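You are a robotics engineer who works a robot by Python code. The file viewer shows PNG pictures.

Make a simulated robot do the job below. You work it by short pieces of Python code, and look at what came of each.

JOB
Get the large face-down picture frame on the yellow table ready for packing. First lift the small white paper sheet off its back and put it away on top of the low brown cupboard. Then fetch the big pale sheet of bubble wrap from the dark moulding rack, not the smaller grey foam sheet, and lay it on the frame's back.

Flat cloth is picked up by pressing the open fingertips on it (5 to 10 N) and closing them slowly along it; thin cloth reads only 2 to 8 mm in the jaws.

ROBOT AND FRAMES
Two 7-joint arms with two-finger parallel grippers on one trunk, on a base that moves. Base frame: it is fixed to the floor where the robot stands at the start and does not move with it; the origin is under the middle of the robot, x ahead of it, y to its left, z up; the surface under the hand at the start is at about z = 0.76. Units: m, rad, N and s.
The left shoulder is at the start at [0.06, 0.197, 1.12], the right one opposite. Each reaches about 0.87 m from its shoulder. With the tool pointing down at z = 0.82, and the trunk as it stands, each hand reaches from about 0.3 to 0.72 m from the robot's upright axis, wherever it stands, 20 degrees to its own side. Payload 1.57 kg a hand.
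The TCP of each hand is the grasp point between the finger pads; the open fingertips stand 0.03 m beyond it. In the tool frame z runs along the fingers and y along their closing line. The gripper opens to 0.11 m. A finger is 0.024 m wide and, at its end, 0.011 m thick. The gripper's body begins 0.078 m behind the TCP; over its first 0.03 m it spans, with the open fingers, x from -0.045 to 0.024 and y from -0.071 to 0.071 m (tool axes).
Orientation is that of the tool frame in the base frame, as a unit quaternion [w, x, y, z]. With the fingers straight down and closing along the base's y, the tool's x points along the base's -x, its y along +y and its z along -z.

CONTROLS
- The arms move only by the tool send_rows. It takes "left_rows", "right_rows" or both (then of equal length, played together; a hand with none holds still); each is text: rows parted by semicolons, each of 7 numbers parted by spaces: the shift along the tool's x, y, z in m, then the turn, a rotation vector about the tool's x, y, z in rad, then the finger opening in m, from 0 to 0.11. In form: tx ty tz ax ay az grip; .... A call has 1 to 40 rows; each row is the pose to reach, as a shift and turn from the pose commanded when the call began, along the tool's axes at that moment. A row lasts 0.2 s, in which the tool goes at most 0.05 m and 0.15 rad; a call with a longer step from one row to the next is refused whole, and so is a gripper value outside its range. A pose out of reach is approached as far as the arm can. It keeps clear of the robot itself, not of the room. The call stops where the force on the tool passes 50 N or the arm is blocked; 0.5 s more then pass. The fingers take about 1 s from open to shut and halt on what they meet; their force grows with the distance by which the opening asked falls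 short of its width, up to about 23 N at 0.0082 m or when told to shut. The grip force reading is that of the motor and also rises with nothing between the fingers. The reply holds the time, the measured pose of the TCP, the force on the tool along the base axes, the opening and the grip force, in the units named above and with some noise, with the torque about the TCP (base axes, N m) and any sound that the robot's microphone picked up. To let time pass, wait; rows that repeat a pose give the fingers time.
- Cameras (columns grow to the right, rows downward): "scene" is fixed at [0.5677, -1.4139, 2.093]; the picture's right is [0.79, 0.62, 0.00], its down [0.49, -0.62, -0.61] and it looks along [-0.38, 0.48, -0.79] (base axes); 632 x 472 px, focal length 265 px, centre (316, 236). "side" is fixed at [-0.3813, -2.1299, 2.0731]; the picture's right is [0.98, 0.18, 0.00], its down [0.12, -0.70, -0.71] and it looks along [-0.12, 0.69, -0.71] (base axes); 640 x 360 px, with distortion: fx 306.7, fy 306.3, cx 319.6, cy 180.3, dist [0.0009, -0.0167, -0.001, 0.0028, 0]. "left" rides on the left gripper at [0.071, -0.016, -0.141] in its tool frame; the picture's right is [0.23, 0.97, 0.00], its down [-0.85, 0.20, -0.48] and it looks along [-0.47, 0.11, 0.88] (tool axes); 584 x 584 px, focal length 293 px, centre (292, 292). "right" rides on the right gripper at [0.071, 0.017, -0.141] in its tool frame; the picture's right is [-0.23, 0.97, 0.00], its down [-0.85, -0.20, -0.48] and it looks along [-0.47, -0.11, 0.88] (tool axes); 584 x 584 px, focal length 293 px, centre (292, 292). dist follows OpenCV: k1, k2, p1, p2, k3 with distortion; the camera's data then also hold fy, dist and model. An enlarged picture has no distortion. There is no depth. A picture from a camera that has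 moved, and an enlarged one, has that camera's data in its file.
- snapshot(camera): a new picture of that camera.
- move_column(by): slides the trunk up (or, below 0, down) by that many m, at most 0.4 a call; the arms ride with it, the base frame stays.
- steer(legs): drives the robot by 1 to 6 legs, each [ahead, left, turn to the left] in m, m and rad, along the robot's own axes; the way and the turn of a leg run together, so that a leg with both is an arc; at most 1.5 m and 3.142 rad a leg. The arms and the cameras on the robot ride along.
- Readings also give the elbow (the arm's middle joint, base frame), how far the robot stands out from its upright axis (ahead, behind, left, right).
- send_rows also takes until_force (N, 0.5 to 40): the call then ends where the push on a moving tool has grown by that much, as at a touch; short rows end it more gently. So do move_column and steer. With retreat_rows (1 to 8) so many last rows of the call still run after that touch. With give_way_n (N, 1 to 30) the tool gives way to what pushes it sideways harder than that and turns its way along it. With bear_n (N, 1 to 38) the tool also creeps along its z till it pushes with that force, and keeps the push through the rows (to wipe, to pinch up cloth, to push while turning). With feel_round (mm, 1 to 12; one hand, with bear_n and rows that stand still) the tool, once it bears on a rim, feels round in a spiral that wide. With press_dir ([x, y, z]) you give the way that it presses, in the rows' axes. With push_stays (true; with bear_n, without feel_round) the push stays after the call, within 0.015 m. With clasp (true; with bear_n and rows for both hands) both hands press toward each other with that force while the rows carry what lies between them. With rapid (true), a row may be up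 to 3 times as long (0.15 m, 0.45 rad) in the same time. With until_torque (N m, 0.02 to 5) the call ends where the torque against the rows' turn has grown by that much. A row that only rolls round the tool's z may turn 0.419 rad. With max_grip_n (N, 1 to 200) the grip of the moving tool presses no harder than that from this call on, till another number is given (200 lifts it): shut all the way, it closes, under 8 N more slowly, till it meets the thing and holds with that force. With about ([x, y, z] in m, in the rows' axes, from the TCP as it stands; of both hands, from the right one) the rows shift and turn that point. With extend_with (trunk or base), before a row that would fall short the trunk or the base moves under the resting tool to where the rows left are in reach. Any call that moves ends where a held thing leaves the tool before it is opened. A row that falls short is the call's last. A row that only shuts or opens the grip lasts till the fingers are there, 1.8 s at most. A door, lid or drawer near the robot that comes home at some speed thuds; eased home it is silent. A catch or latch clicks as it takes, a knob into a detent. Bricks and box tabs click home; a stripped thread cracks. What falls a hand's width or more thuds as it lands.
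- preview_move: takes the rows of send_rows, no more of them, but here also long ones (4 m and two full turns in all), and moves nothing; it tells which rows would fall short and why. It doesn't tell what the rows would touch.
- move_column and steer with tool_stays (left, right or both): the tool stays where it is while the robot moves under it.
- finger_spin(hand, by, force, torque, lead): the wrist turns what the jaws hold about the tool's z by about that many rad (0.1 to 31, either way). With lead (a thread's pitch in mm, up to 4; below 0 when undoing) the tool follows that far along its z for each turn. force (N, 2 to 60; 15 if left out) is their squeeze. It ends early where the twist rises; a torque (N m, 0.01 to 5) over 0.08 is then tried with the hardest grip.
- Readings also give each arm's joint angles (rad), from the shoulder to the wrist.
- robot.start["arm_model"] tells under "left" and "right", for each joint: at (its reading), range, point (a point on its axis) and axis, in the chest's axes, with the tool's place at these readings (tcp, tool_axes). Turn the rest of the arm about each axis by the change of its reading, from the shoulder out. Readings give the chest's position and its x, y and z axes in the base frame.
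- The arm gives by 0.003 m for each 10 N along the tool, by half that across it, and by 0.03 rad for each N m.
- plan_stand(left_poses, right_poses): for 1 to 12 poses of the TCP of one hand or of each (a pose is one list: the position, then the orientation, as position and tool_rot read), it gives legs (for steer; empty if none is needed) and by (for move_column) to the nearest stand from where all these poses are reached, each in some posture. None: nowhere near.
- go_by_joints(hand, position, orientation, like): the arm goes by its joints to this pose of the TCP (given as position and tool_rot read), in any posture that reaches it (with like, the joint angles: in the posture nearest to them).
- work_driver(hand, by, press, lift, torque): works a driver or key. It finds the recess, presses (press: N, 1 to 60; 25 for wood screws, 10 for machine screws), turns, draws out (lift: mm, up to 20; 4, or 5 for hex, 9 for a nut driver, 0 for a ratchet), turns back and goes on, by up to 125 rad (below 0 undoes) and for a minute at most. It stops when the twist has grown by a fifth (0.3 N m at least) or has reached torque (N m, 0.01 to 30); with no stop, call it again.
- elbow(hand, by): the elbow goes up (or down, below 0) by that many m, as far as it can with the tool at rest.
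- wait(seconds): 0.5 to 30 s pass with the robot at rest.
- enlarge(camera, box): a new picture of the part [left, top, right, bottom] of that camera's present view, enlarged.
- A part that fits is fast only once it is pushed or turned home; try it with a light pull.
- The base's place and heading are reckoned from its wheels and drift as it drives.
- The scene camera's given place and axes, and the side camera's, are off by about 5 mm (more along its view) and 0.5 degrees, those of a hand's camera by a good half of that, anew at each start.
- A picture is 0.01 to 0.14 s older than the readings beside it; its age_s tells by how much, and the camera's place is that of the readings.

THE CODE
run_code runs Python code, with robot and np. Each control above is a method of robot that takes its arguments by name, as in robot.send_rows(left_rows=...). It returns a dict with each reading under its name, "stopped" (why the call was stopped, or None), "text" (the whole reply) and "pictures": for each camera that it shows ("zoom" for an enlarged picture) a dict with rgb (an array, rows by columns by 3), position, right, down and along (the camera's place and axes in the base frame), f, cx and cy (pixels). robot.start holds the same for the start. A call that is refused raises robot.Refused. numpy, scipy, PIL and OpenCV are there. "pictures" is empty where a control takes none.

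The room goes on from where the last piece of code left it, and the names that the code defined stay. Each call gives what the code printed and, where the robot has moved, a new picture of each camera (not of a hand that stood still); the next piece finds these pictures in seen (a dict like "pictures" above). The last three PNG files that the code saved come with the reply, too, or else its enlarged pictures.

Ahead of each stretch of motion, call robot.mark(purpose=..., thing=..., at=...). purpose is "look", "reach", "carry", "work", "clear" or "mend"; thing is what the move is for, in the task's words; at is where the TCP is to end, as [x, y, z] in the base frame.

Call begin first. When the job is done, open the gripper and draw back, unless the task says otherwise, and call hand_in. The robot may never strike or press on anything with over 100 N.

Request:
begin()

```text
The code runs in /workdir/runs/start0.
t: 0.0
left_position: [0.5405, 0.0598, 1.0744]
left_tool_rot: [-0.002, 0.0, 1.0, 0.002]
left_force: [0.0, -0.9, -0.2]
left_moment: [0.03, 0.02, 0.02]
left_width: 0.1098
left_grip_force: 0.1
left_joint angles: [-0.251, 0.541, 0.038, 1.304, -0.021, 1.297, 0.29]
left_elbow: [0.2417, 0.1498, 1.3704]
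right_position: [0.3415, -0.2944, 1.0384]
right_tool_rot: [0.0, 0.0, 1.0, 0.001]
right_force: [-0.6, -0.3, -0.2]
right_moment: [0.02, 0.03, 0.0]
right_width: 0.11
right_grip_force: 0.1
right_joint angles: [0.271, -0.044, -0.058, 2.227, -0.002, 0.956, -0.326]
right_elbow: [0.0794, -0.2032, 1.4346]
trunk travel left (down, up): [-0.615, 0.375]
robot x, y, heading: [0.0004, -0.002, 0.001]
stands out: [0.587, 0.29, 0.278, 0.365]
chest position: [0.0012, -0.0006, 1.1185]
chest axes: [[1.0, 0.0, -0.0018], [0.0, 1.0, 0.0009], [0.0018, -0.0009, 1.0]]
at 0 s; pictures: scene, right, left, side
```

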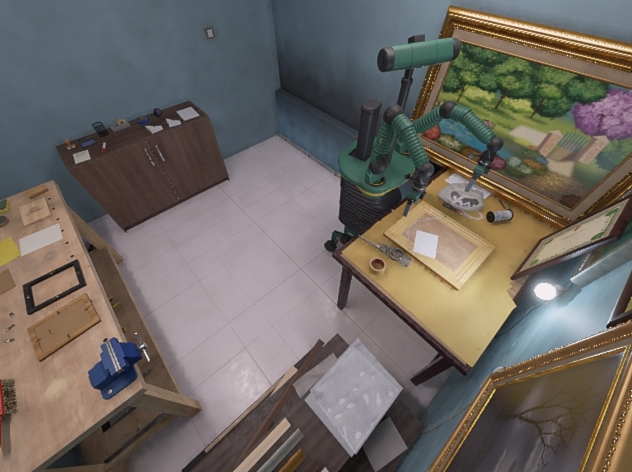

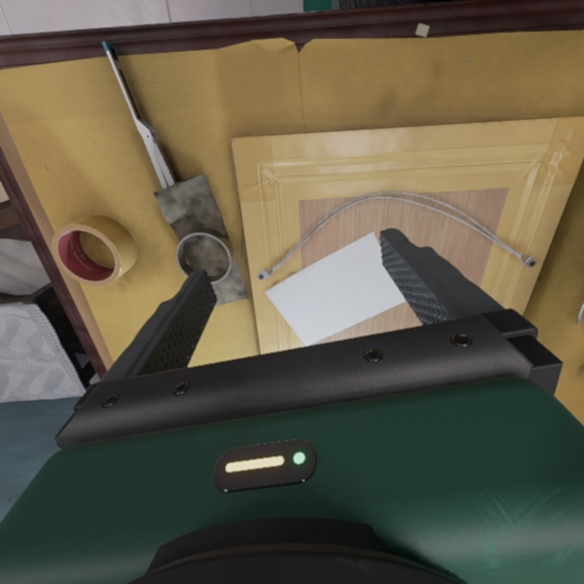

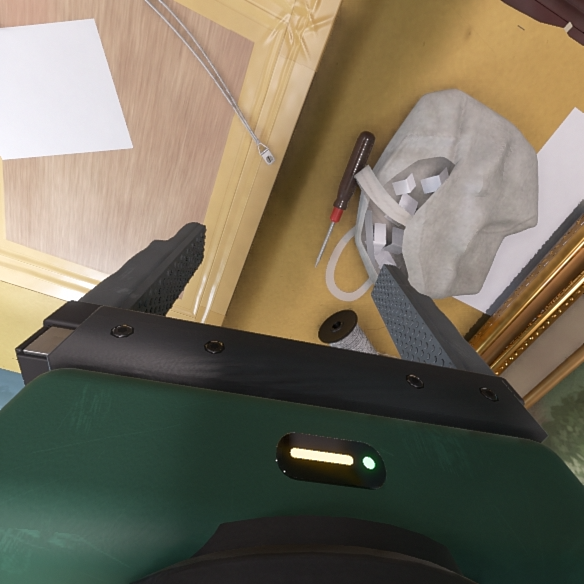

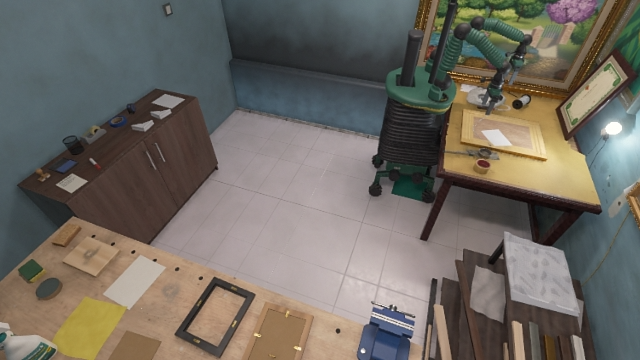

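```python
from PIL import Image
print(robot.start.keys())
for k,v in robot.start['pictures'].items():
    print(k,{a:(b if a!='rgb' else b.shape) for a,b in v.items()})
print(robot.start['arm_model'])
z1=robot.enlarge(camera='scene',box=[360,180,520,300])
z2=robot.enlarge(camera='scene',box=[260,320,440,472])
z3=robot.enlarge(camera='scene',box=[45,80,235,230])
print(z1['text'])
```

```text
dict_keys(['stopped', 'text', 't', 'left_position', 'left_tool_rot', 'left_force', 'left_moment', 'left_width', 'left_grip_force', 'left_joint angles', 'left_elbow', 'right_position', 'right_tool_rot', 'right_force', 'right_moment', 'right_width', 'right_grip_force', 'right_joint angles', 'right_elbow', 'trunk travel left (down, up)', 'robot x, y, heading', 'stands out', 'chest position', 'chest axes', 'pictures', 'arm_model'])
scene {'position': array([ 0.5677, -1.4139,  2.093 ]), 'right': array([0.7865, 0.6176, 0.    ]), 'down': array([ 0.4906, -0.6248, -0.6075]), 'along': array([-0.3752,  0.4778, -0.7943]), 'f': 265.4, 'cx': 316.0, 'cy': 236.0, 'age_s': 0.014, 'rgb': (472, 632, 3)}
right {'position': array([ 0.2713, -0.2781,  1.1792]), 'right': array([0.2273, 0.9739, 0.0012]), 'down': array([ 0.8559, -0.2003,  0.4768]), 'along': array([ 0.4645, -0.1074, -0.879 ]), 'f': 292.9, 'cx': 292.0, 'cy': 292.0, 'age_s': 0.028, 'rgb': (584, 584, 3)}
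left {'position': array([0.4697, 0.0457, 1.2156]), 'right': array([-2.291e-01,  9.734e-01,  3.000e-04]), 'down': array([0.855, 0.201, 0.478]), 'along': array([ 0.4653,  0.1098, -0.8783]), 'f': 292.9, 'cx': 292.0, 'cy': 292.0, 'age_s': 0.045, 'rgb': (584, 584, 3)}
side {'position': array([-0.3813, -2.1299,  2.0731]), 'right': array([0.9846, 0.1751, 0.    ]), 'down': array([ 0.124 , -0.6974, -0.7058]), 'along': array([-0.1236,  0.6949, -0.7084]), 'f': 306.7, 'cx': 319.6, 'cy': 180.3, 'fy': 306.3, 'dist': array([ 0.0009, -0.0167, -0.001 ,  0.0028,  0.    ]), 'model': 'radial', 'age_s': 0.034, 'rgb': (360, 640, 3)}
{'left': {'at': [-0.2522, 0.54053, 0.03822, 1.30411, -0.02077, 1.29678, 0.2906], 'range': [[-2.25147, 2.25147], [-0.31416, 2.70526], [-2.56563, 2.56563], [0.03491, 2.56563], [-2.86234, 2.86234], [-2.00713, 2.00713], [-3.00197, 3.00197]], 'point': [[0.0581, 0.1981, -0.0991], [0.0579, 0.1982, 0.0009], [0.1042, 0.1863, 0.0809], [0.2414, 0.1496, 0.2494], [0.3421, 0.1203, 0.257], [0.5363, 0.0622, 0.2006], [0.5364, 0.0622, 0.1306]], 'axis': [[-0.0018, 0.0009, 1.0], [0.2495, 0.9684, -0.0004], [-0.4967, 0.1276, -0.8585], [0.2811, 0.9595, -0.02], [-0.923, 0.276, 0.2681], [0.2865, 0.9581, -0.0001], [-0.0026, 0.0009, 1.0]], 'slides': [False, False, False, False, False, False, False], 'tcp': [0.5369, 0.062, -0.0424], 'tool_axes': [[-1.0, 0.0, -0.0026], [0.0, 1.0, -0.0009], [0.0026, -0.0009, -1.0]]}, 'right': {'at': [0.2714, -0.04328, -0.05707, 2.22739, -0.00262, 0.95679, -0.32707], 'range': [[-2.25147, 2.25147], [-0.31416, 2.70526], [-2.56563, 2.56563], [0.03491, 2.56563], [-2.86234, 2.86234], [-2.00713, 2.00713], [-3.00197, 3.00197]], 'point': [[0.0581, -0.1963, -0.0988], [0.0579, -0.1962, 0.0012], [0.0539, -0.195, 0.0943], [0.078, -0.2037, 0.3132], [0.174, -0.2364, 0.2854],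 [0.3372, -0.2917, 0.1647], [0.3374, -0.2918, 0.0947]], 'axis': [[0.0018, -0.0009, -1.0], [0.2681, 0.9634, -0.0004], [-0.0435, 0.0125, 0.999], [0.3226, 0.9465, 0.0022], [0.7756, -0.263, -0.5739], [0.3212, 0.947, 0.0001], [0.0026, -0.0008, -1.0]], 'slides': [False, False, False, False, False, False, False], 'tcp': [0.3378, -0.2919, -0.0783], 'tool_axes': [[-1.0, -0.0001, -0.0026], [-0.0001, 1.0, -0.0008], [0.0026, -0.0008, -1.0]]}}
3.93 times; it has an f, cx and cy of its own
at 0 s; pictures: 002_zoom.png, 003_zoom.png, 004_zoom.png
```

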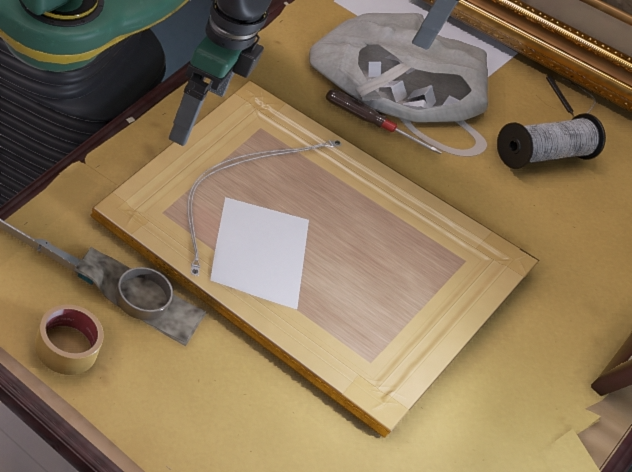

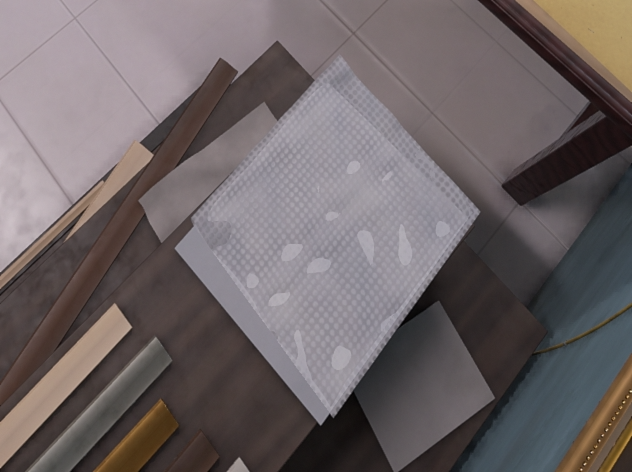

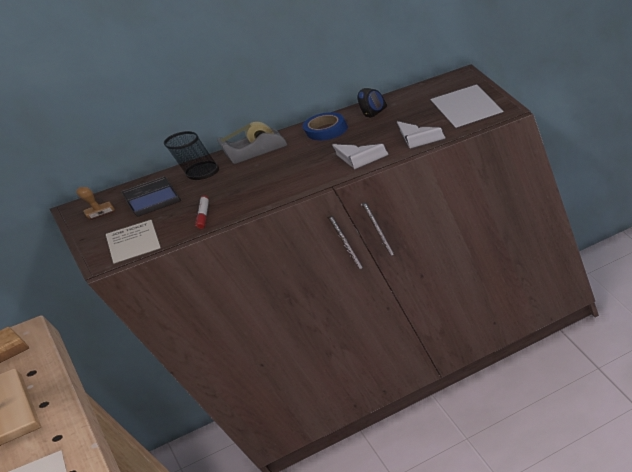

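```python
s1=robot.enlarge(camera='side',box=[430,80,590,190])
s2=robot.enlarge(camera='side',box=[420,215,620,360])
s3=robot.enlarge(camera='side',box=[10,75,230,225])
for s in (s1,s2,s3):
    v=s['pictures']['zoom']
    print({a:(b if a!='rgb' else b.shape) for a,b in v.items()})
```

```text
{'position': array([-0.3813, -2.1299,  2.0731]), 'right': array([0.9846, 0.1751, 0.    ]), 'down': array([ 0.124 , -0.6974, -0.7058]), 'along': array([-0.1236,  0.6949, -0.7084]), 'f': 991.1, 'cx': -296.4, 'cy': 325.9, 'age_s': 0.034, 'rgb': (358, 640, 3)}
{'position': array([-0.3813, -2.1299,  2.0731]), 'right': array([0.9846, 0.1751, 0.    ]), 'down': array([ 0.124 , -0.6974, -0.7058]), 'along': array([-0.1236,  0.6949, -0.7084]), 'f': 731.0, 'cx': -165.4, 'cy': -82.8, 'age_s': 0.034, 'rgb': (358, 640, 3)}
{'position': array([-0.3813, -2.1299,  2.0731]), 'right': array([0.9846, 0.1751, 0.    ]), 'down': array([ 0.124 , -0.6974, -0.7058]), 'along': array([-0.1236,  0.6949, -0.7084]), 'f': 711.7, 'cx': 789.3, 'cy': 250.9, 'age_s': 0.034, 'rgb': (358, 640, 3)}
at 0 s; pictures: 005_zoom.png, 006_zoom.png, 007_zoom.png
```

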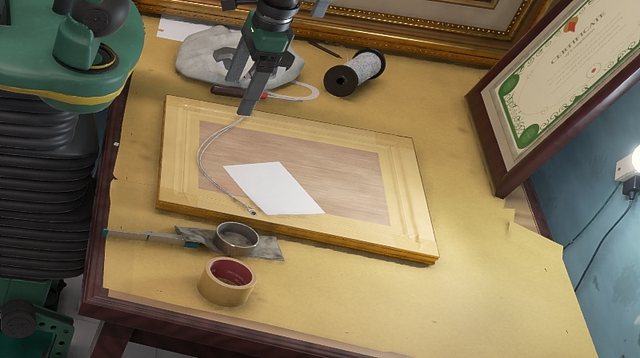

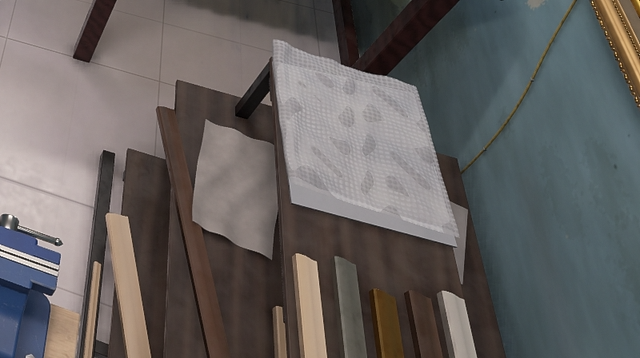

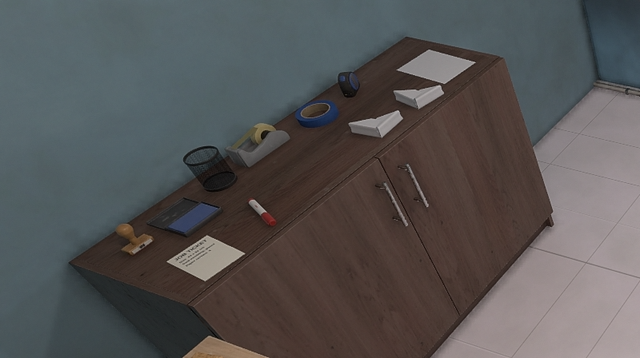

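```python
def Z(r): return r['pictures']['zoom']
def ray(c,u,v):
    d=c['along']+c['right']*(u-c['cx'])/c['f']+c['down']*(v-c['cy'])/c.get('fy',c['f'])
    return np.array(c['position']),d/np.linalg.norm(d)
def onz(c,u,v,z):
    p,d=ray(c,u,v); return p+d*(z-p[2])/d[2]
def tri(*obs):
    A=np.zeros((3,3));b=np.zeros(3);rs=[]
    for c,u,v in obs:
        p,d=ray(c,u,v);M=np.eye(3)-np.outer(d,d);A+=M;b+=M@p;rs.append((p,M))
    x=np.linalg.solve(A,b)
    return np.round(x,4),[round(float(np.linalg.norm(M@(x-p))),4) for p,M in rs]
def proj(c,x):
    d=np.array(x)-c['position'];w=d@c['along']
    return np.array([c['cx']+c['f']*(d@c['right'])/w,c['cy']+c.get('fy',c['f'])*(d@c['down'])/w])
np.set_printoptions(suppress=True,precision=4)
P0=robot.start['pictures']
A,B=Z(z1),Z(s1)
print('paper')
print(tri((A,226,198),(B,222,166),(P0['right'],375,233),(P0['left'],95,19)))
print(tri((A,309,221),(B,280,162),(P0['left'],133,148)))
print(tri((A,298,309),(B,326,213)))
print(tri((A,211,281),(B,266,214),(P0['right'],265,291)))
print('hands',tri((P0['right'],375,233),(P0['left'],95,19)))
print('frame')
print(tri((A,92,208),(B,158,200),(P0['right'],232,138)))
print(tri((A,250,81),(B,166,95)))
print(tri((A,538,260),(B,412,138)))
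print(tri((A,390,430),(B,439,257)))
A,B=Z(z2),Z(s2)
print('wrap')
print(tri((A,340,56),(B,274,40)))
print(tri((A,480,211),(B,415,86)))
print(tri((A,332,417),(B,458,236)))
print(tri((A,192,218),(B,288,175)))
print('under')
print(tri((A,176,249),(B,292,203)))
print(tri((A,321,424),(B,457,247)))
A,B=Z(z3),Z(s3)
print('cupboard')
print(tri((A,50,209),(B,69,263)))
print(tri((A,89,281),(B,190,305)))
print(tri((A,532,112),(B,503,57)))
print(tri((A,471,65),(B,406,37)))
print('paper on cupboard')
for a,b in [((431,99),(397,69)),((476,85),(429,50)),((503,111),(476,62)),((456,127),(443,83))]:
    print(tri((A,*a),(B,*b)))
```

```text
paper
(array([ 0.4176, -0.1931,  0.7865]), [0.0073, 0.0053, 0.0026, 0.0057])
(array([ 0.5429, -0.1561,  0.7869]), [0.0057, 0.0063, 0.0081])
(array([ 0.5977, -0.3324,  0.7941]), [0.0024, 0.0024])
(array([ 0.4712, -0.3639,  0.7939]), [0.006, 0.006, 0.0065])
hands (array([ 0.4135, -0.193 ,  0.7861]), [0.0018, 0.0018])
frame
(array([ 0.2631, -0.3482,  0.7918]), [0.0052, 0.004, 0.0029])
(array([0.3408, 0.07  , 0.7935]), [0.0051, 0.0051])
(array([ 0.8473, -0.0326,  0.8047]), [0.0031, 0.0031])
(array([ 0.7736, -0.4468,  0.8008]), [0.0016, 0.0016])
wrap
(array([ 0.4768, -0.9339,  0.6232]), [0.0015, 0.0015])
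(array([ 0.7805, -0.9922,  0.5993]), [0.0004, 0.0004])
(array([ 0.7332, -1.3496,  0.6034]), [0.001, 0.001])
(array([ 0.4279, -1.2824,  0.6154]), [0.0017, 0.0017])
under
(array([ 0.4333, -1.3295,  0.5911]), [0.0003, 0.0003])
(array([ 0.7275, -1.3669,  0.5948]), [0.0012, 0.0012])
cupboard
(array([-2.384 , -1.2257,  0.7751]), [0.0071, 0.0071])
(array([-1.9823, -1.2924,  0.7729]), [0.0061, 0.0061])
(array([-1.7466, -0.12  ,  0.7907]), [0.0079, 0.0079])
(array([-2.1591, -0.0457,  0.7844]), [0.0109, 0.0109])
paper on cupboard
(array([-2.0636, -0.2583,  0.7887]), [0.0107, 0.0107])
(array([-2.0245, -0.1212,  0.789 ]), [0.0096, 0.0096])
(array([-1.8209, -0.1701,  0.7914]), [0.0089, 0.0089])
(array([-1.8703, -0.3054,  0.7844]), [0.0103, 0.0103])
at 0 s; pictures: none, as the robot has not moved
```

```python
w1=robot.enlarge(camera='scene',box=[295,325,415,415])
w2=robot.enlarge(camera='side',box=[485,222,595,284])
w3=robot.enlarge(camera='right',box=[0,280,150,430])
```

```text
at 0 s; pictures: 008_zoom.png, 009_zoom.png, 010_zoom.png
```

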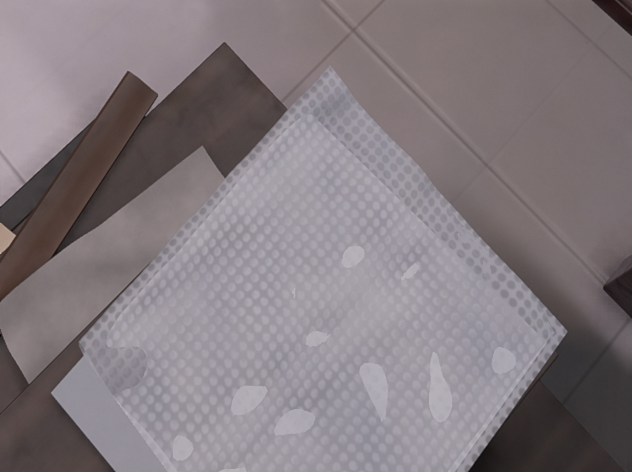

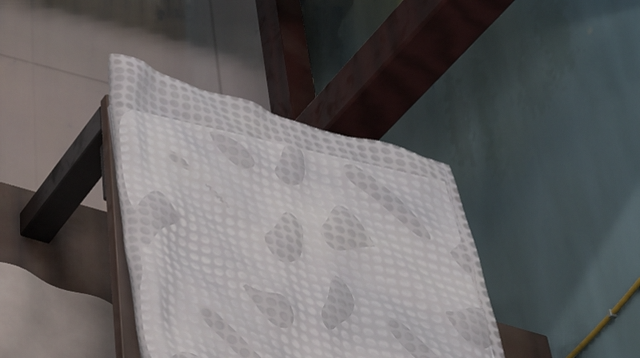

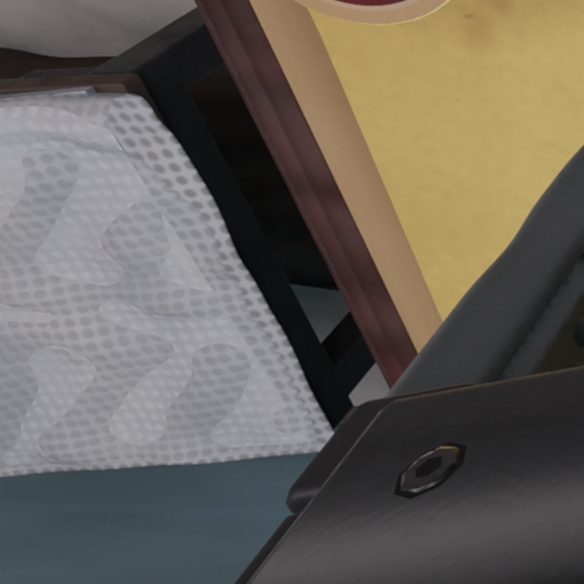

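```python
p1=robot.enlarge(camera='right',box=[240,180,440,380])
p2=robot.enlarge(camera='left',box=[0,0,200,200])
p3=robot.enlarge(camera='scene',box=[390,215,470,275])
```

```text
at 0 s; pictures: 011_zoom.png, 012_zoom.png, 013_zoom.png
```

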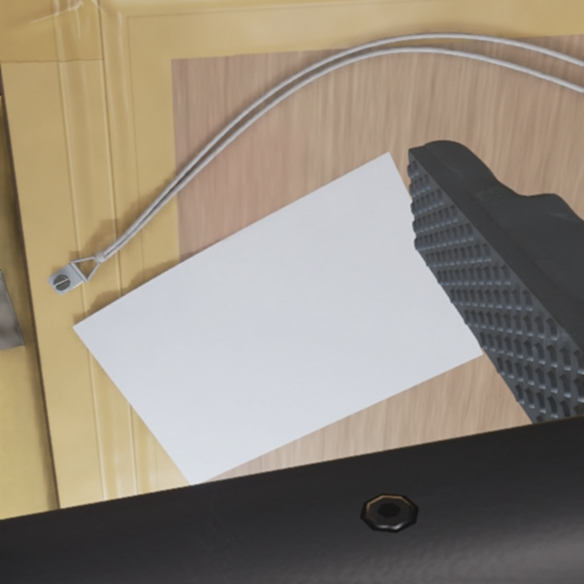

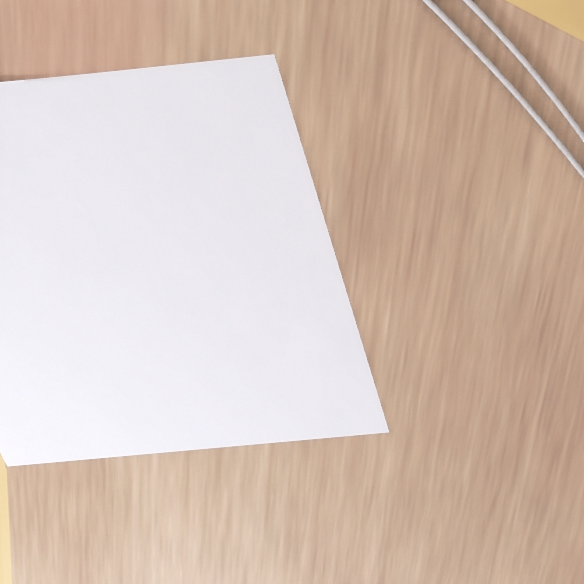

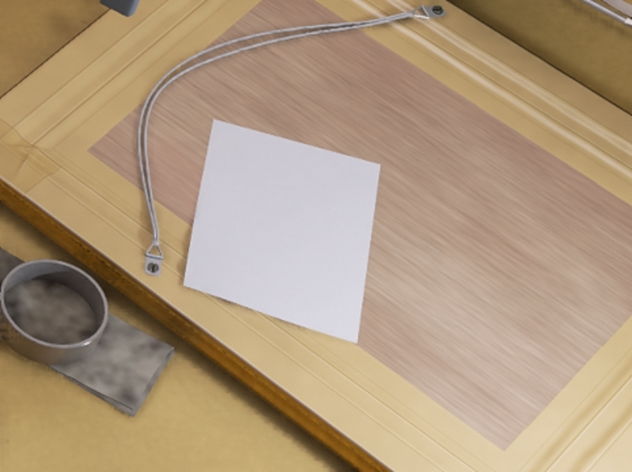

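```python
import cv2
def ortho(c,z,x0,x1,y0,y1,res,grid=0.1):
    xs=np.arange(x0,x1,res);ys=np.arange(y1,y0,-res)
    X,Y=np.meshgrid(xs,ys);D=np.stack([X,Y,np.full_like(X,z)],-1)-c['position']
    w=D@c['along'];a=(D@c['right'])/w;b=(D@c['down'])/w
    if 'dist' in c:
        k1,k2,q1,q2,k3=c['dist'];r2=a*a+b*b;k=1+k1*r2+k2*r2*r2
        a,b=a*k+2*q1*a*b+q2*(r2+2*a*a),b*k+q1*(r2+2*b*b)+2*q2*a*b
    u=c['cx']+c['f']*a;v=c['cy']+c.get('fy',c['f'])*b
    u[w<0]=-9
    im=cv2.remap(np.ascontiguousarray(c['rgb']),(u-0.5).astype('f4'),(v-0.5).astype('f4'),cv2.INTER_CUBIC)
    ov=im.copy()
    for g in np.arange(np.ceil(x0/grid)*grid,x1,grid):
        i=int(round((g-x0)/res));cv2.line(ov,(i,0),(i,im.shape[0]),(255,0,0),1)
    for g in np.arange(np.ceil(y0/grid)*grid,y1,grid):
        i=int(round((y1-g)/res));cv2.line(ov,(0,i),(im.shape[1],i),(255,0,0),1)
    im=cv2.addWeighted(im,.75,ov,.25,0)
    for g in np.arange(np.ceil(x0/grid)*grid,x1,grid):
        cv2.putText(im,'%.2f'%g,(int((g-x0)/res)+2,12),0,0.38,(255,255,0),1)
    for g in np.arange(np.ceil(y0/grid)*grid,y1,grid):
        cv2.putText(im,'%.2f'%g,(2,int((y1-g)/res)-2),0,0.38,(255,255,0),1)
    return im
def save(im,n): Image.fromarray(im).save(n)
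save(ortho(P0['scene'],0.0,-2.5,1.3,-2.2,0.9,0.004,0.25),'m0.png')
save(ortho(P0['scene'],0.77,-2.5,1.3,-2.2,0.9,0.004,0.25),'m1.png')
save(np.hstack([ortho(Z(z3),0.783,-2.45,-1.65,-1.4,0.05,0.0015),ortho(Z(s3),0.783,-2.45,-1.65,-1.4,0.05,0.0015)]),'m2.png')
```

```text
at 0 s; pictures: m0.png, m1.png, m2.png
```

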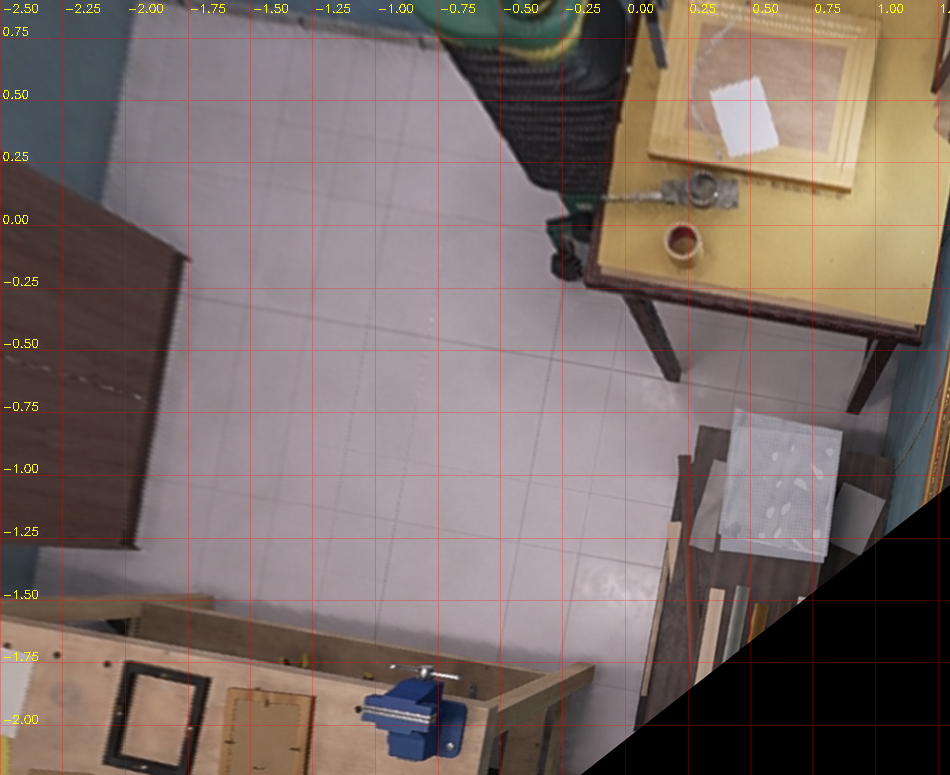

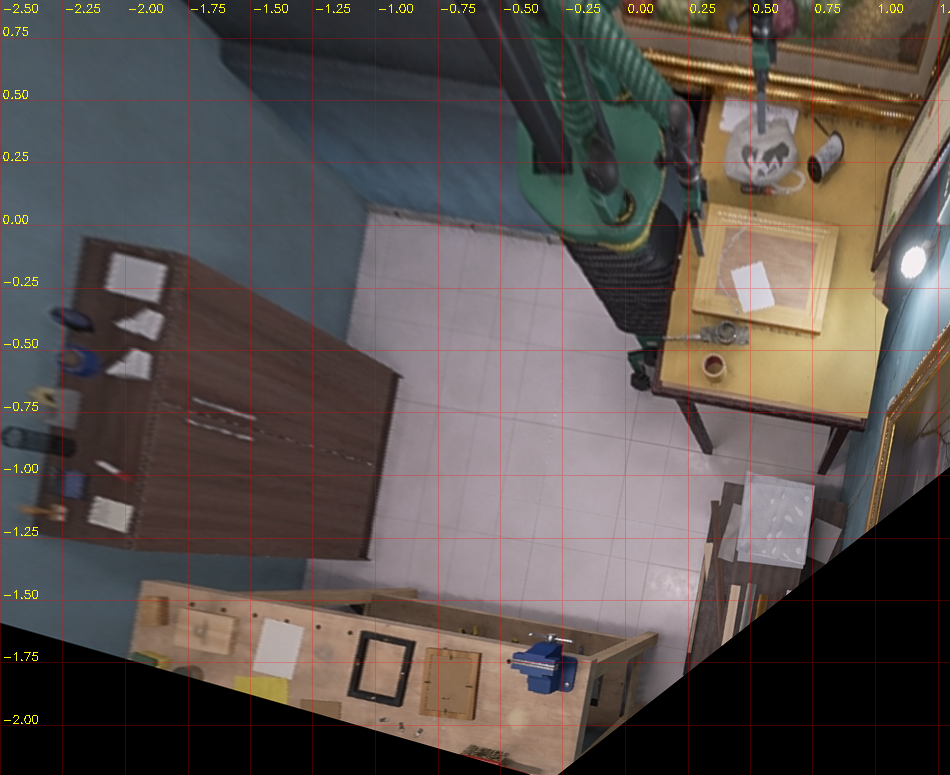

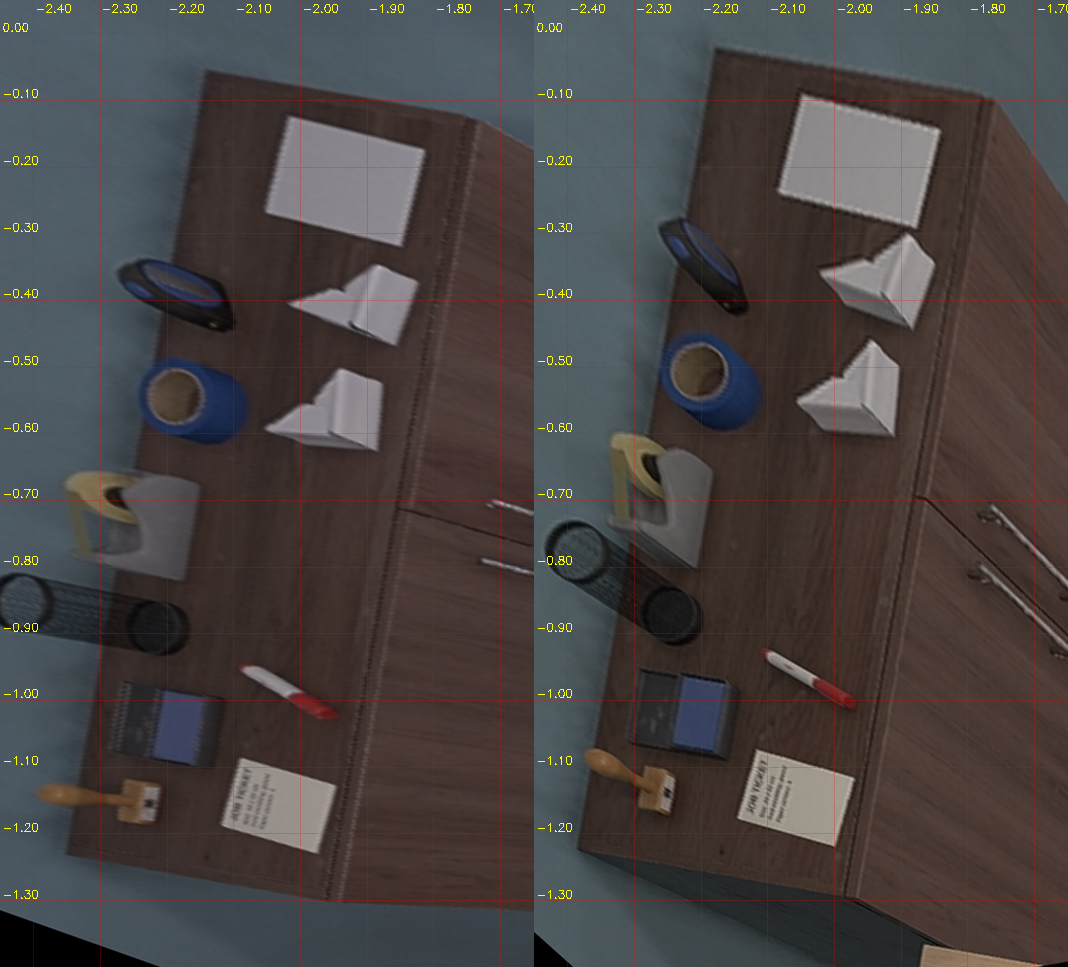

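```python
b1=robot.enlarge(camera='side',box=[330,60,500,250])
b2=robot.enlarge(camera='scene',box=[190,310,440,472])
b3=robot.enlarge(camera='scene',box=[300,20,530,270])
```

```text
at 0 s; pictures: 014_zoom.png, 015_zoom.png, 016_zoom.png
```

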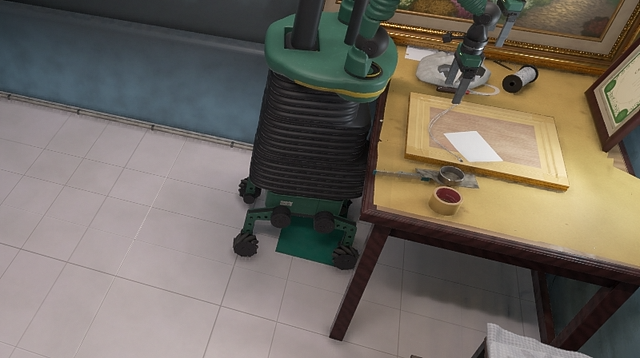

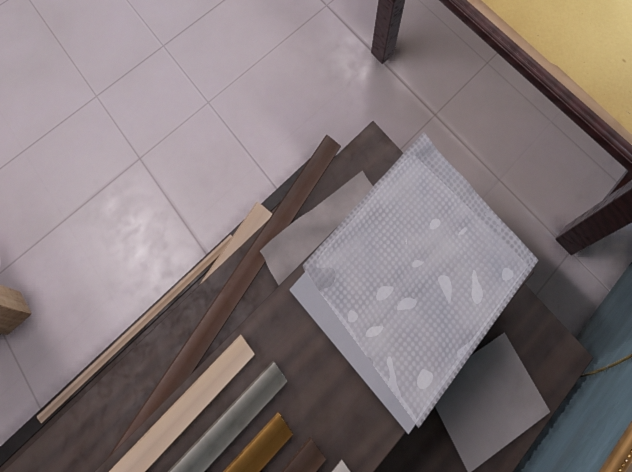

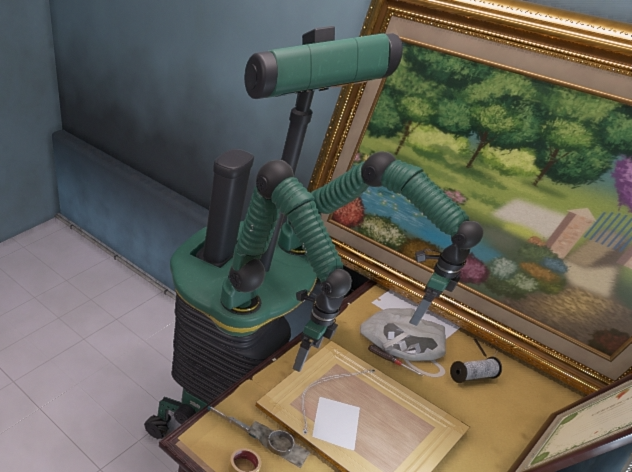

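```python
from scipy.spatial.transform import Rotation as Rot, Slerp
from scipy.interpolate import PchipInterpolator
R1,L1,S1=Z(p1),Z(p2),Z(p3)
print(tri((R1,389,152),(L1,274,54)), tri((R1,389,152),(L1,274,54),(S1,214,120)))
print(onz(L1,389,432,0.786), onz(S1,380,164,0.786))
print(onz(R1,73,327,0.79),onz(S1,184,286,0.79),onz(S1,357,342,0.79))
print('ring',tri((R1,62,282),(S1,153,267)))
print('wheels',onz(Z(b1),345,258,0.05),onz(Z(b1),244,245,0.05),onz(Z(b1),249,190,0.05))
save(np.hstack([ortho(P0['right'],0.787,0.2,0.9,-0.55,0.15,0.0012,0.05),ortho(Z(z1),0.787,0.2,0.9,-0.55,0.15,0.0012,0.05)]),'m.png')
def q2R(q): return Rot.from_quat([q[1],q[2],q[3],q[0]])
def R2q(R):
    q=R.as_quat();return [float(q[3]),float(q[0]),float(q[1]),float(q[2])]
DOWN=q2R([0,0,1,0])
def down(yaw,lean=0.0):
    # lean>0: fingers point ahead (along yaw)
    return Rot.from_euler('z',yaw)*Rot.from_euler('y',-lean)*DOWN
st=robot.start
def pose(h): return np.array(st[h+'_position']),q2R(st[h+'_tool_rot'])
def rows(h,seq,base=None):
    p0,R0=base if base else pose(h)
    out=[]
    for p,R,g in seq:
        t=R0.inv().apply(np.array(p)-p0);a=(R0.inv()*R).as_rotvec()
        out.append(' '.join('%.5f'%x for x in [*t,*a,min(max(g,0),0.11)]))
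    return '; '.join(out)
def bez(h,ctrl,R1,g0,g1,n,base=None,rot_end=0.85):
    from math import comb
    p0,R0=base if base else pose(h)
    C=[p0]+[np.array(c,float) for c in ctrl];m=len(C)-1
    sl=Slerp([0,1],Rot.concatenate([R0,R1]));seq=[]
    for i in range(1,n+1):
        t=i/n;s=0.5*t+0.5*(3*t*t-2*t**3)
        p=sum(comb(m,k)*s**k*(1-s)**(m-k)*C[k] for k in range(m+1))
        r=min(1,s/rot_end)
        seq.append((p,sl(r),g0+(g1-g0)*r))
    return seq
def show(r,hs=('left','right')):
    global st
    st=r
    print('t',r['t'],'stopped',r['stopped'],'base',r['robot x, y, heading'],'trunk',r['trunk travel left (down, up)'],'out',r['stands out'])
    for h in hs:
        print(h,*[(k,r.get(h+'_'+k)) for k in ('position','tool_rot','force','width','grip_force','joint angles')])
    for l in r['text'].split('\n'):
        if 'sound' in l or 'heard' in l: print(l)
```

```text
(array([ 0.4127, -0.195 ,  0.7841]), [0.0013, 0.0013]) (array([ 0.4163, -0.1948,  0.7818]), [0.0015, 0.0049, 0.0063])
[ 0.5349 -0.1537  0.786 ] [ 0.5454 -0.1589  0.786 ]
[ 0.4677 -0.3654  0.79  ] [ 0.4755 -0.3647  0.79  ] [ 0.5979 -0.3319  0.79  ]
ring (array([ 0.4462, -0.3631,  0.7871]), [0.0034, 0.0034])
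wheels [ 0.2453 -0.1822  0.05  ] [-0.2252 -0.1812  0.05  ] [-0.2195  0.223   0.05  ]
at 0 s; pictures: m.png
```

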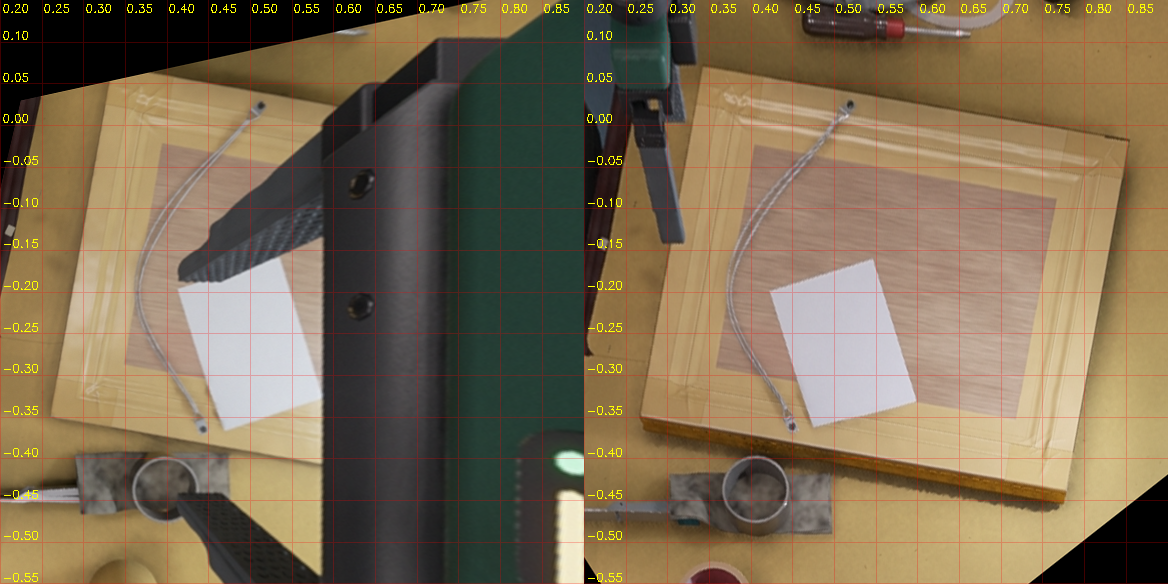

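```python
yaw=np.radians(18.3)
G=0.075
robot.mark(purpose='reach',thing='small white paper sheet',at=[0.501,-0.257,0.815])
seq=bez('right',[[0.47,-0.265,1.0],[0.501,-0.257,0.93],[0.501,-0.257,0.836]],down(yaw),0.11,G,12)
rw=rows('right',seq)
print(robot.preview_move(right_rows=rw)['text'])
r=robot.send_rows(right_rows=rw);show(r,['right'])
print(r['pictures'].keys())
```

```text
every row is in reach
t 3.5 stopped None base [0.0004, -0.002, 0.001] trunk [-0.615, 0.375] out [0.587, 0.289, 0.278, 0.317]
right ('position', [0.5008, -0.2556, 0.8379]) ('tool_rot', [0.0, -0.16, 0.987, 0.001]) ('force', [0.8, 0.1, 0.2]) ('width', 0.0741) ('grip_force', 0.1) ('joint angles', [0.169, 0.763, 0.047, 1.791, -0.058, 0.586, -0.41])
dict_keys([])
at 4 s; pictures: scene, right, side
```

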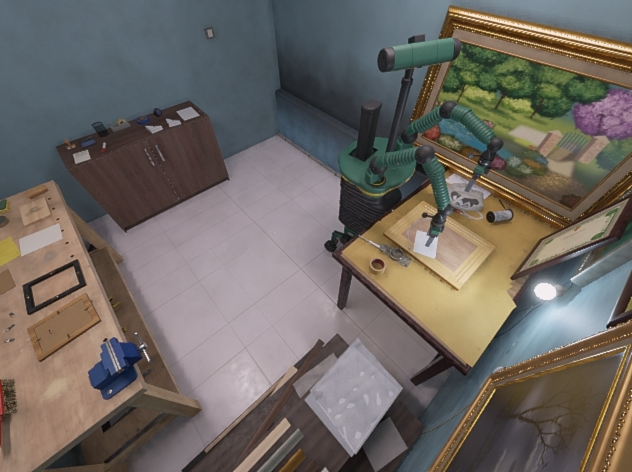

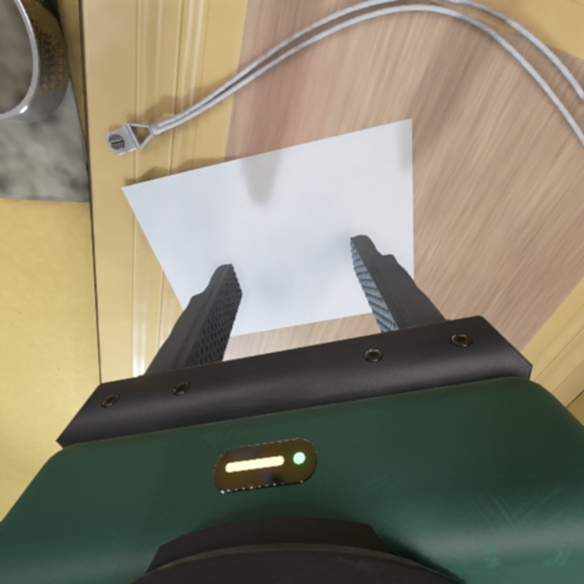

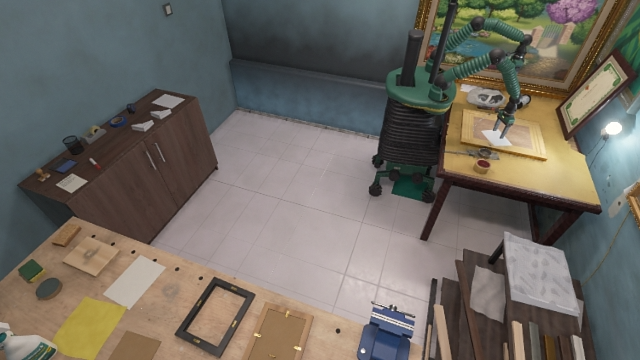

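```python
c=seen['right']
print(tri((c,412,119),(R1,389,152),(L1,274,54)), tri((c,122,187),(R1,73,327)), tri((c,117,142),(R1,62,282)))
rw='; '.join('0 0 %.4f 0 0 0 %.3f'%(0.003*i,G) for i in range(1,14))
r=robot.send_rows(right_rows=rw,until_force=3);show(r,['right']);print(r['right_moment'])
```

```text
(array([ 0.414 , -0.1954,  0.7825]), [0.0022, 0.0005, 0.0026]) (array([ 0.4688, -0.3657,  0.7869]), [0.0005, 0.0005]) (array([ 0.4437, -0.3648,  0.7849]), [0.0002, 0.0002])
t 6.0 stopped stopped in row 10 (right hand): the force on the tool changed by as much as was asked; the commanded pose now lies on the row's line, as far along as the tool got base [0.0004, -0.002, 0.001] trunk [-0.615, 0.375] out [0.587, 0.289, 0.278, 0.317]
right ('position', [0.5002, -0.2561, 0.8133]) ('tool_rot', [0.0, -0.16, 0.987, 0.0]) ('force', [-0.6, 0.1, 0.0]) ('width', 0.0741) ('grip_force', 0.1) ('joint angles', [0.166, 0.822, 0.044, 1.778, -0.061, 0.538, -0.407])
[-0.03, -0.03, 0.0]
at 6 s; pictures: scene, right, side
```

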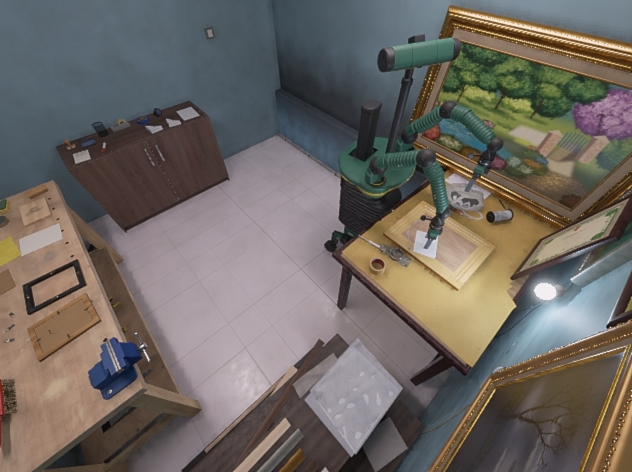

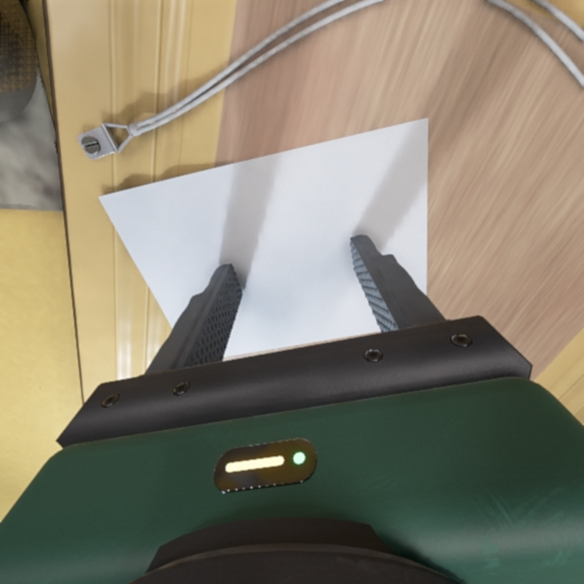

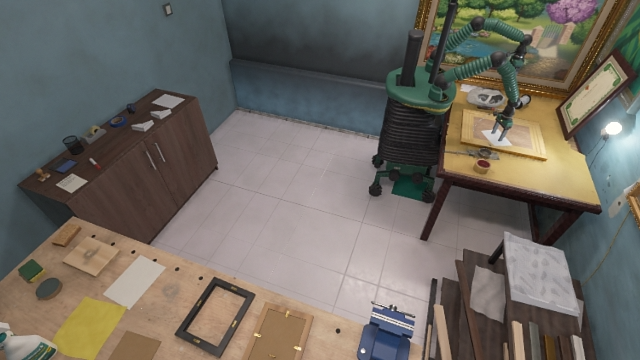

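```python
robot.mark(purpose='work',thing='small white paper sheet',at=[0.5,-0.256,0.812])
gs=[G]*3+list(np.linspace(G,0,16)[1:])+[0]
rw='; '.join('0 0 0 0 0 0 %.4f'%g for g in gs)
r=robot.send_rows(right_rows=rw,bear_n=7);show(r,['right']);print(r['text'])
e=robot.enlarge(camera='side',box=[455,105,555,165])
```

```text
t 17.4 stopped None base [0.0004, -0.002, 0.001] trunk [-0.615, 0.375] out [0.586, 0.289, 0.279, 0.316]
right ('position', [0.5001, -0.2559, 0.813]) ('tool_rot', [0.002, -0.16, 0.987, 0.001]) ('force', [0.1, 0.1, 6.3]) ('width', 0.0065) ('grip_force', 3.2) ('joint angles', [0.166, 0.826, 0.044, 1.777, -0.061, 0.536, -0.405])
t: 17.4
left_position: [0.5402, 0.0605, 1.0737]
left_tool_rot: [-0.002, 0.0, 1.0, 0.002]
left_force: [0.0, -0.2, 1.0]
left_mean force: [0.01, 0.02, 0.03]
left_moment: [0.01, -0.02, 0.06]
left_width: 0.1098
left_grip_force: 0.1
left_joint angles: [-0.253, 0.539, 0.038, 1.306, -0.021, 1.299, 0.291]
left_elbow: [0.2429, 0.1487, 1.3697]
right_position: [0.5001, -0.2559, 0.813]
right_tool_rot: [0.002, -0.16, 0.987, 0.001]
right_force: [0.1, 0.1, 6.3]
right_mean force: [-0.04, 0.32, 6.93]
right_moment: [0.02, 0.01, -0.02]
right_width: 0.0065
right_grip_force: 3.2
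right_joint angles: [0.166, 0.826, 0.044, 1.777, -0.061, 0.536, -0.405]
right_elbow: [0.3097, -0.2354, 1.304]
right joints allow a turn about the tool's z of: [4.189, -3.316]
trunk travel left (down, up): [-0.615, 0.375]
robot x, y, heading: [0.0004, -0.002, 0.001]
stands out: [0.586, 0.289, 0.279, 0.316]
chest position: [0.0019, 0.0014, 1.1194]
chest axes: [[1.0, 0.0, -0.0016], [0.0, 1.0, 0.0002], [0.0016, -0.0002, 1.0]]
at 17 s; pictures: scene, right, side, 023_zoom.png
```

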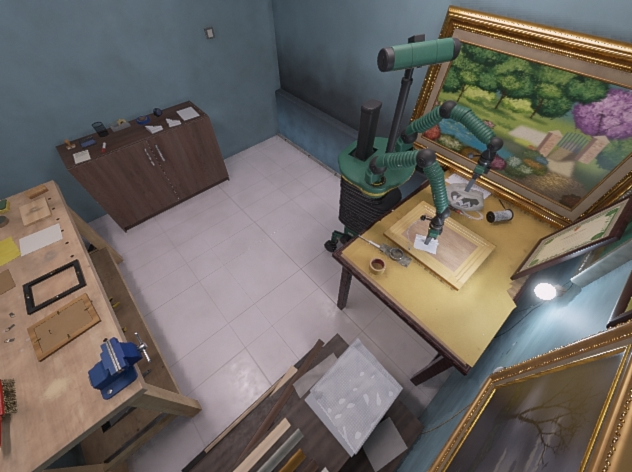

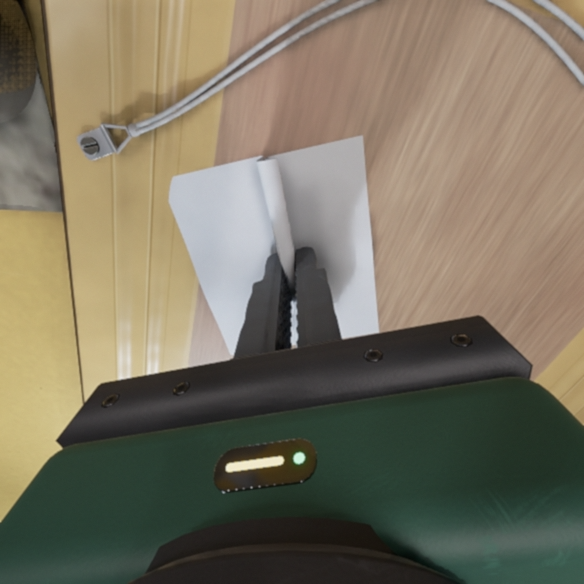

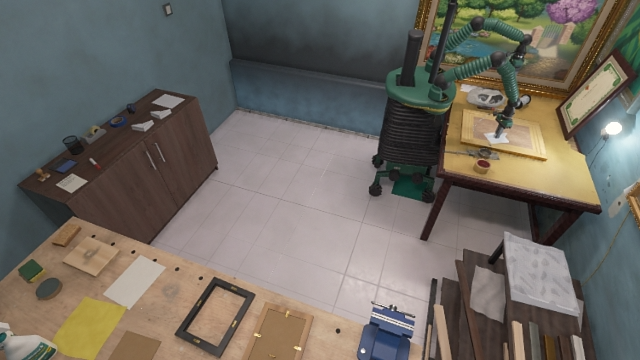

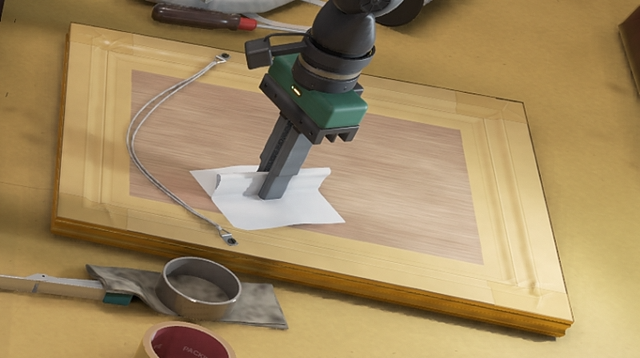

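```python
robot.mark(purpose='carry',thing='small white paper sheet',at=[-2.01,-0.775,0.82])
seq=bez('right',[[0.5,-0.256,0.85],[0.5,-0.256,0.93],[0.54,-0.24,0.96]],down(0),0,0,10,rot_end=1.0)
# keep the first rows free of turning
p0,R0=pose('right');sl=Slerp([0,1],Rot.concatenate([R0,down(0)]))
seq=[(p,sl(max(0,(i-2)/7)),g) for i,(p,R,g) in enumerate(seq)]
r=robot.send_rows(right_rows=rows('right',seq));show(r,['right'])
e=robot.enlarge(camera='side',box=[455,85,575,165])
```

```text
t 19.9 stopped None base [0.0004, -0.002, 0.001] trunk [-0.615, 0.375] out [0.587, 0.289, 0.278, 0.296]
right ('position', [0.5403, -0.2402, 0.9564]) ('tool_rot', [-0.005, 0.0, 1.0, -0.001]) ('force', [0.3, -0.3, 0.1]) ('width', 0.0018) ('grip_force', 22.7) ('joint angles', [0.07, 0.618, -0.021, 1.574, 0.01, 0.956, -0.094])
at 20 s; pictures: scene, right, side, 026_zoom.png
```

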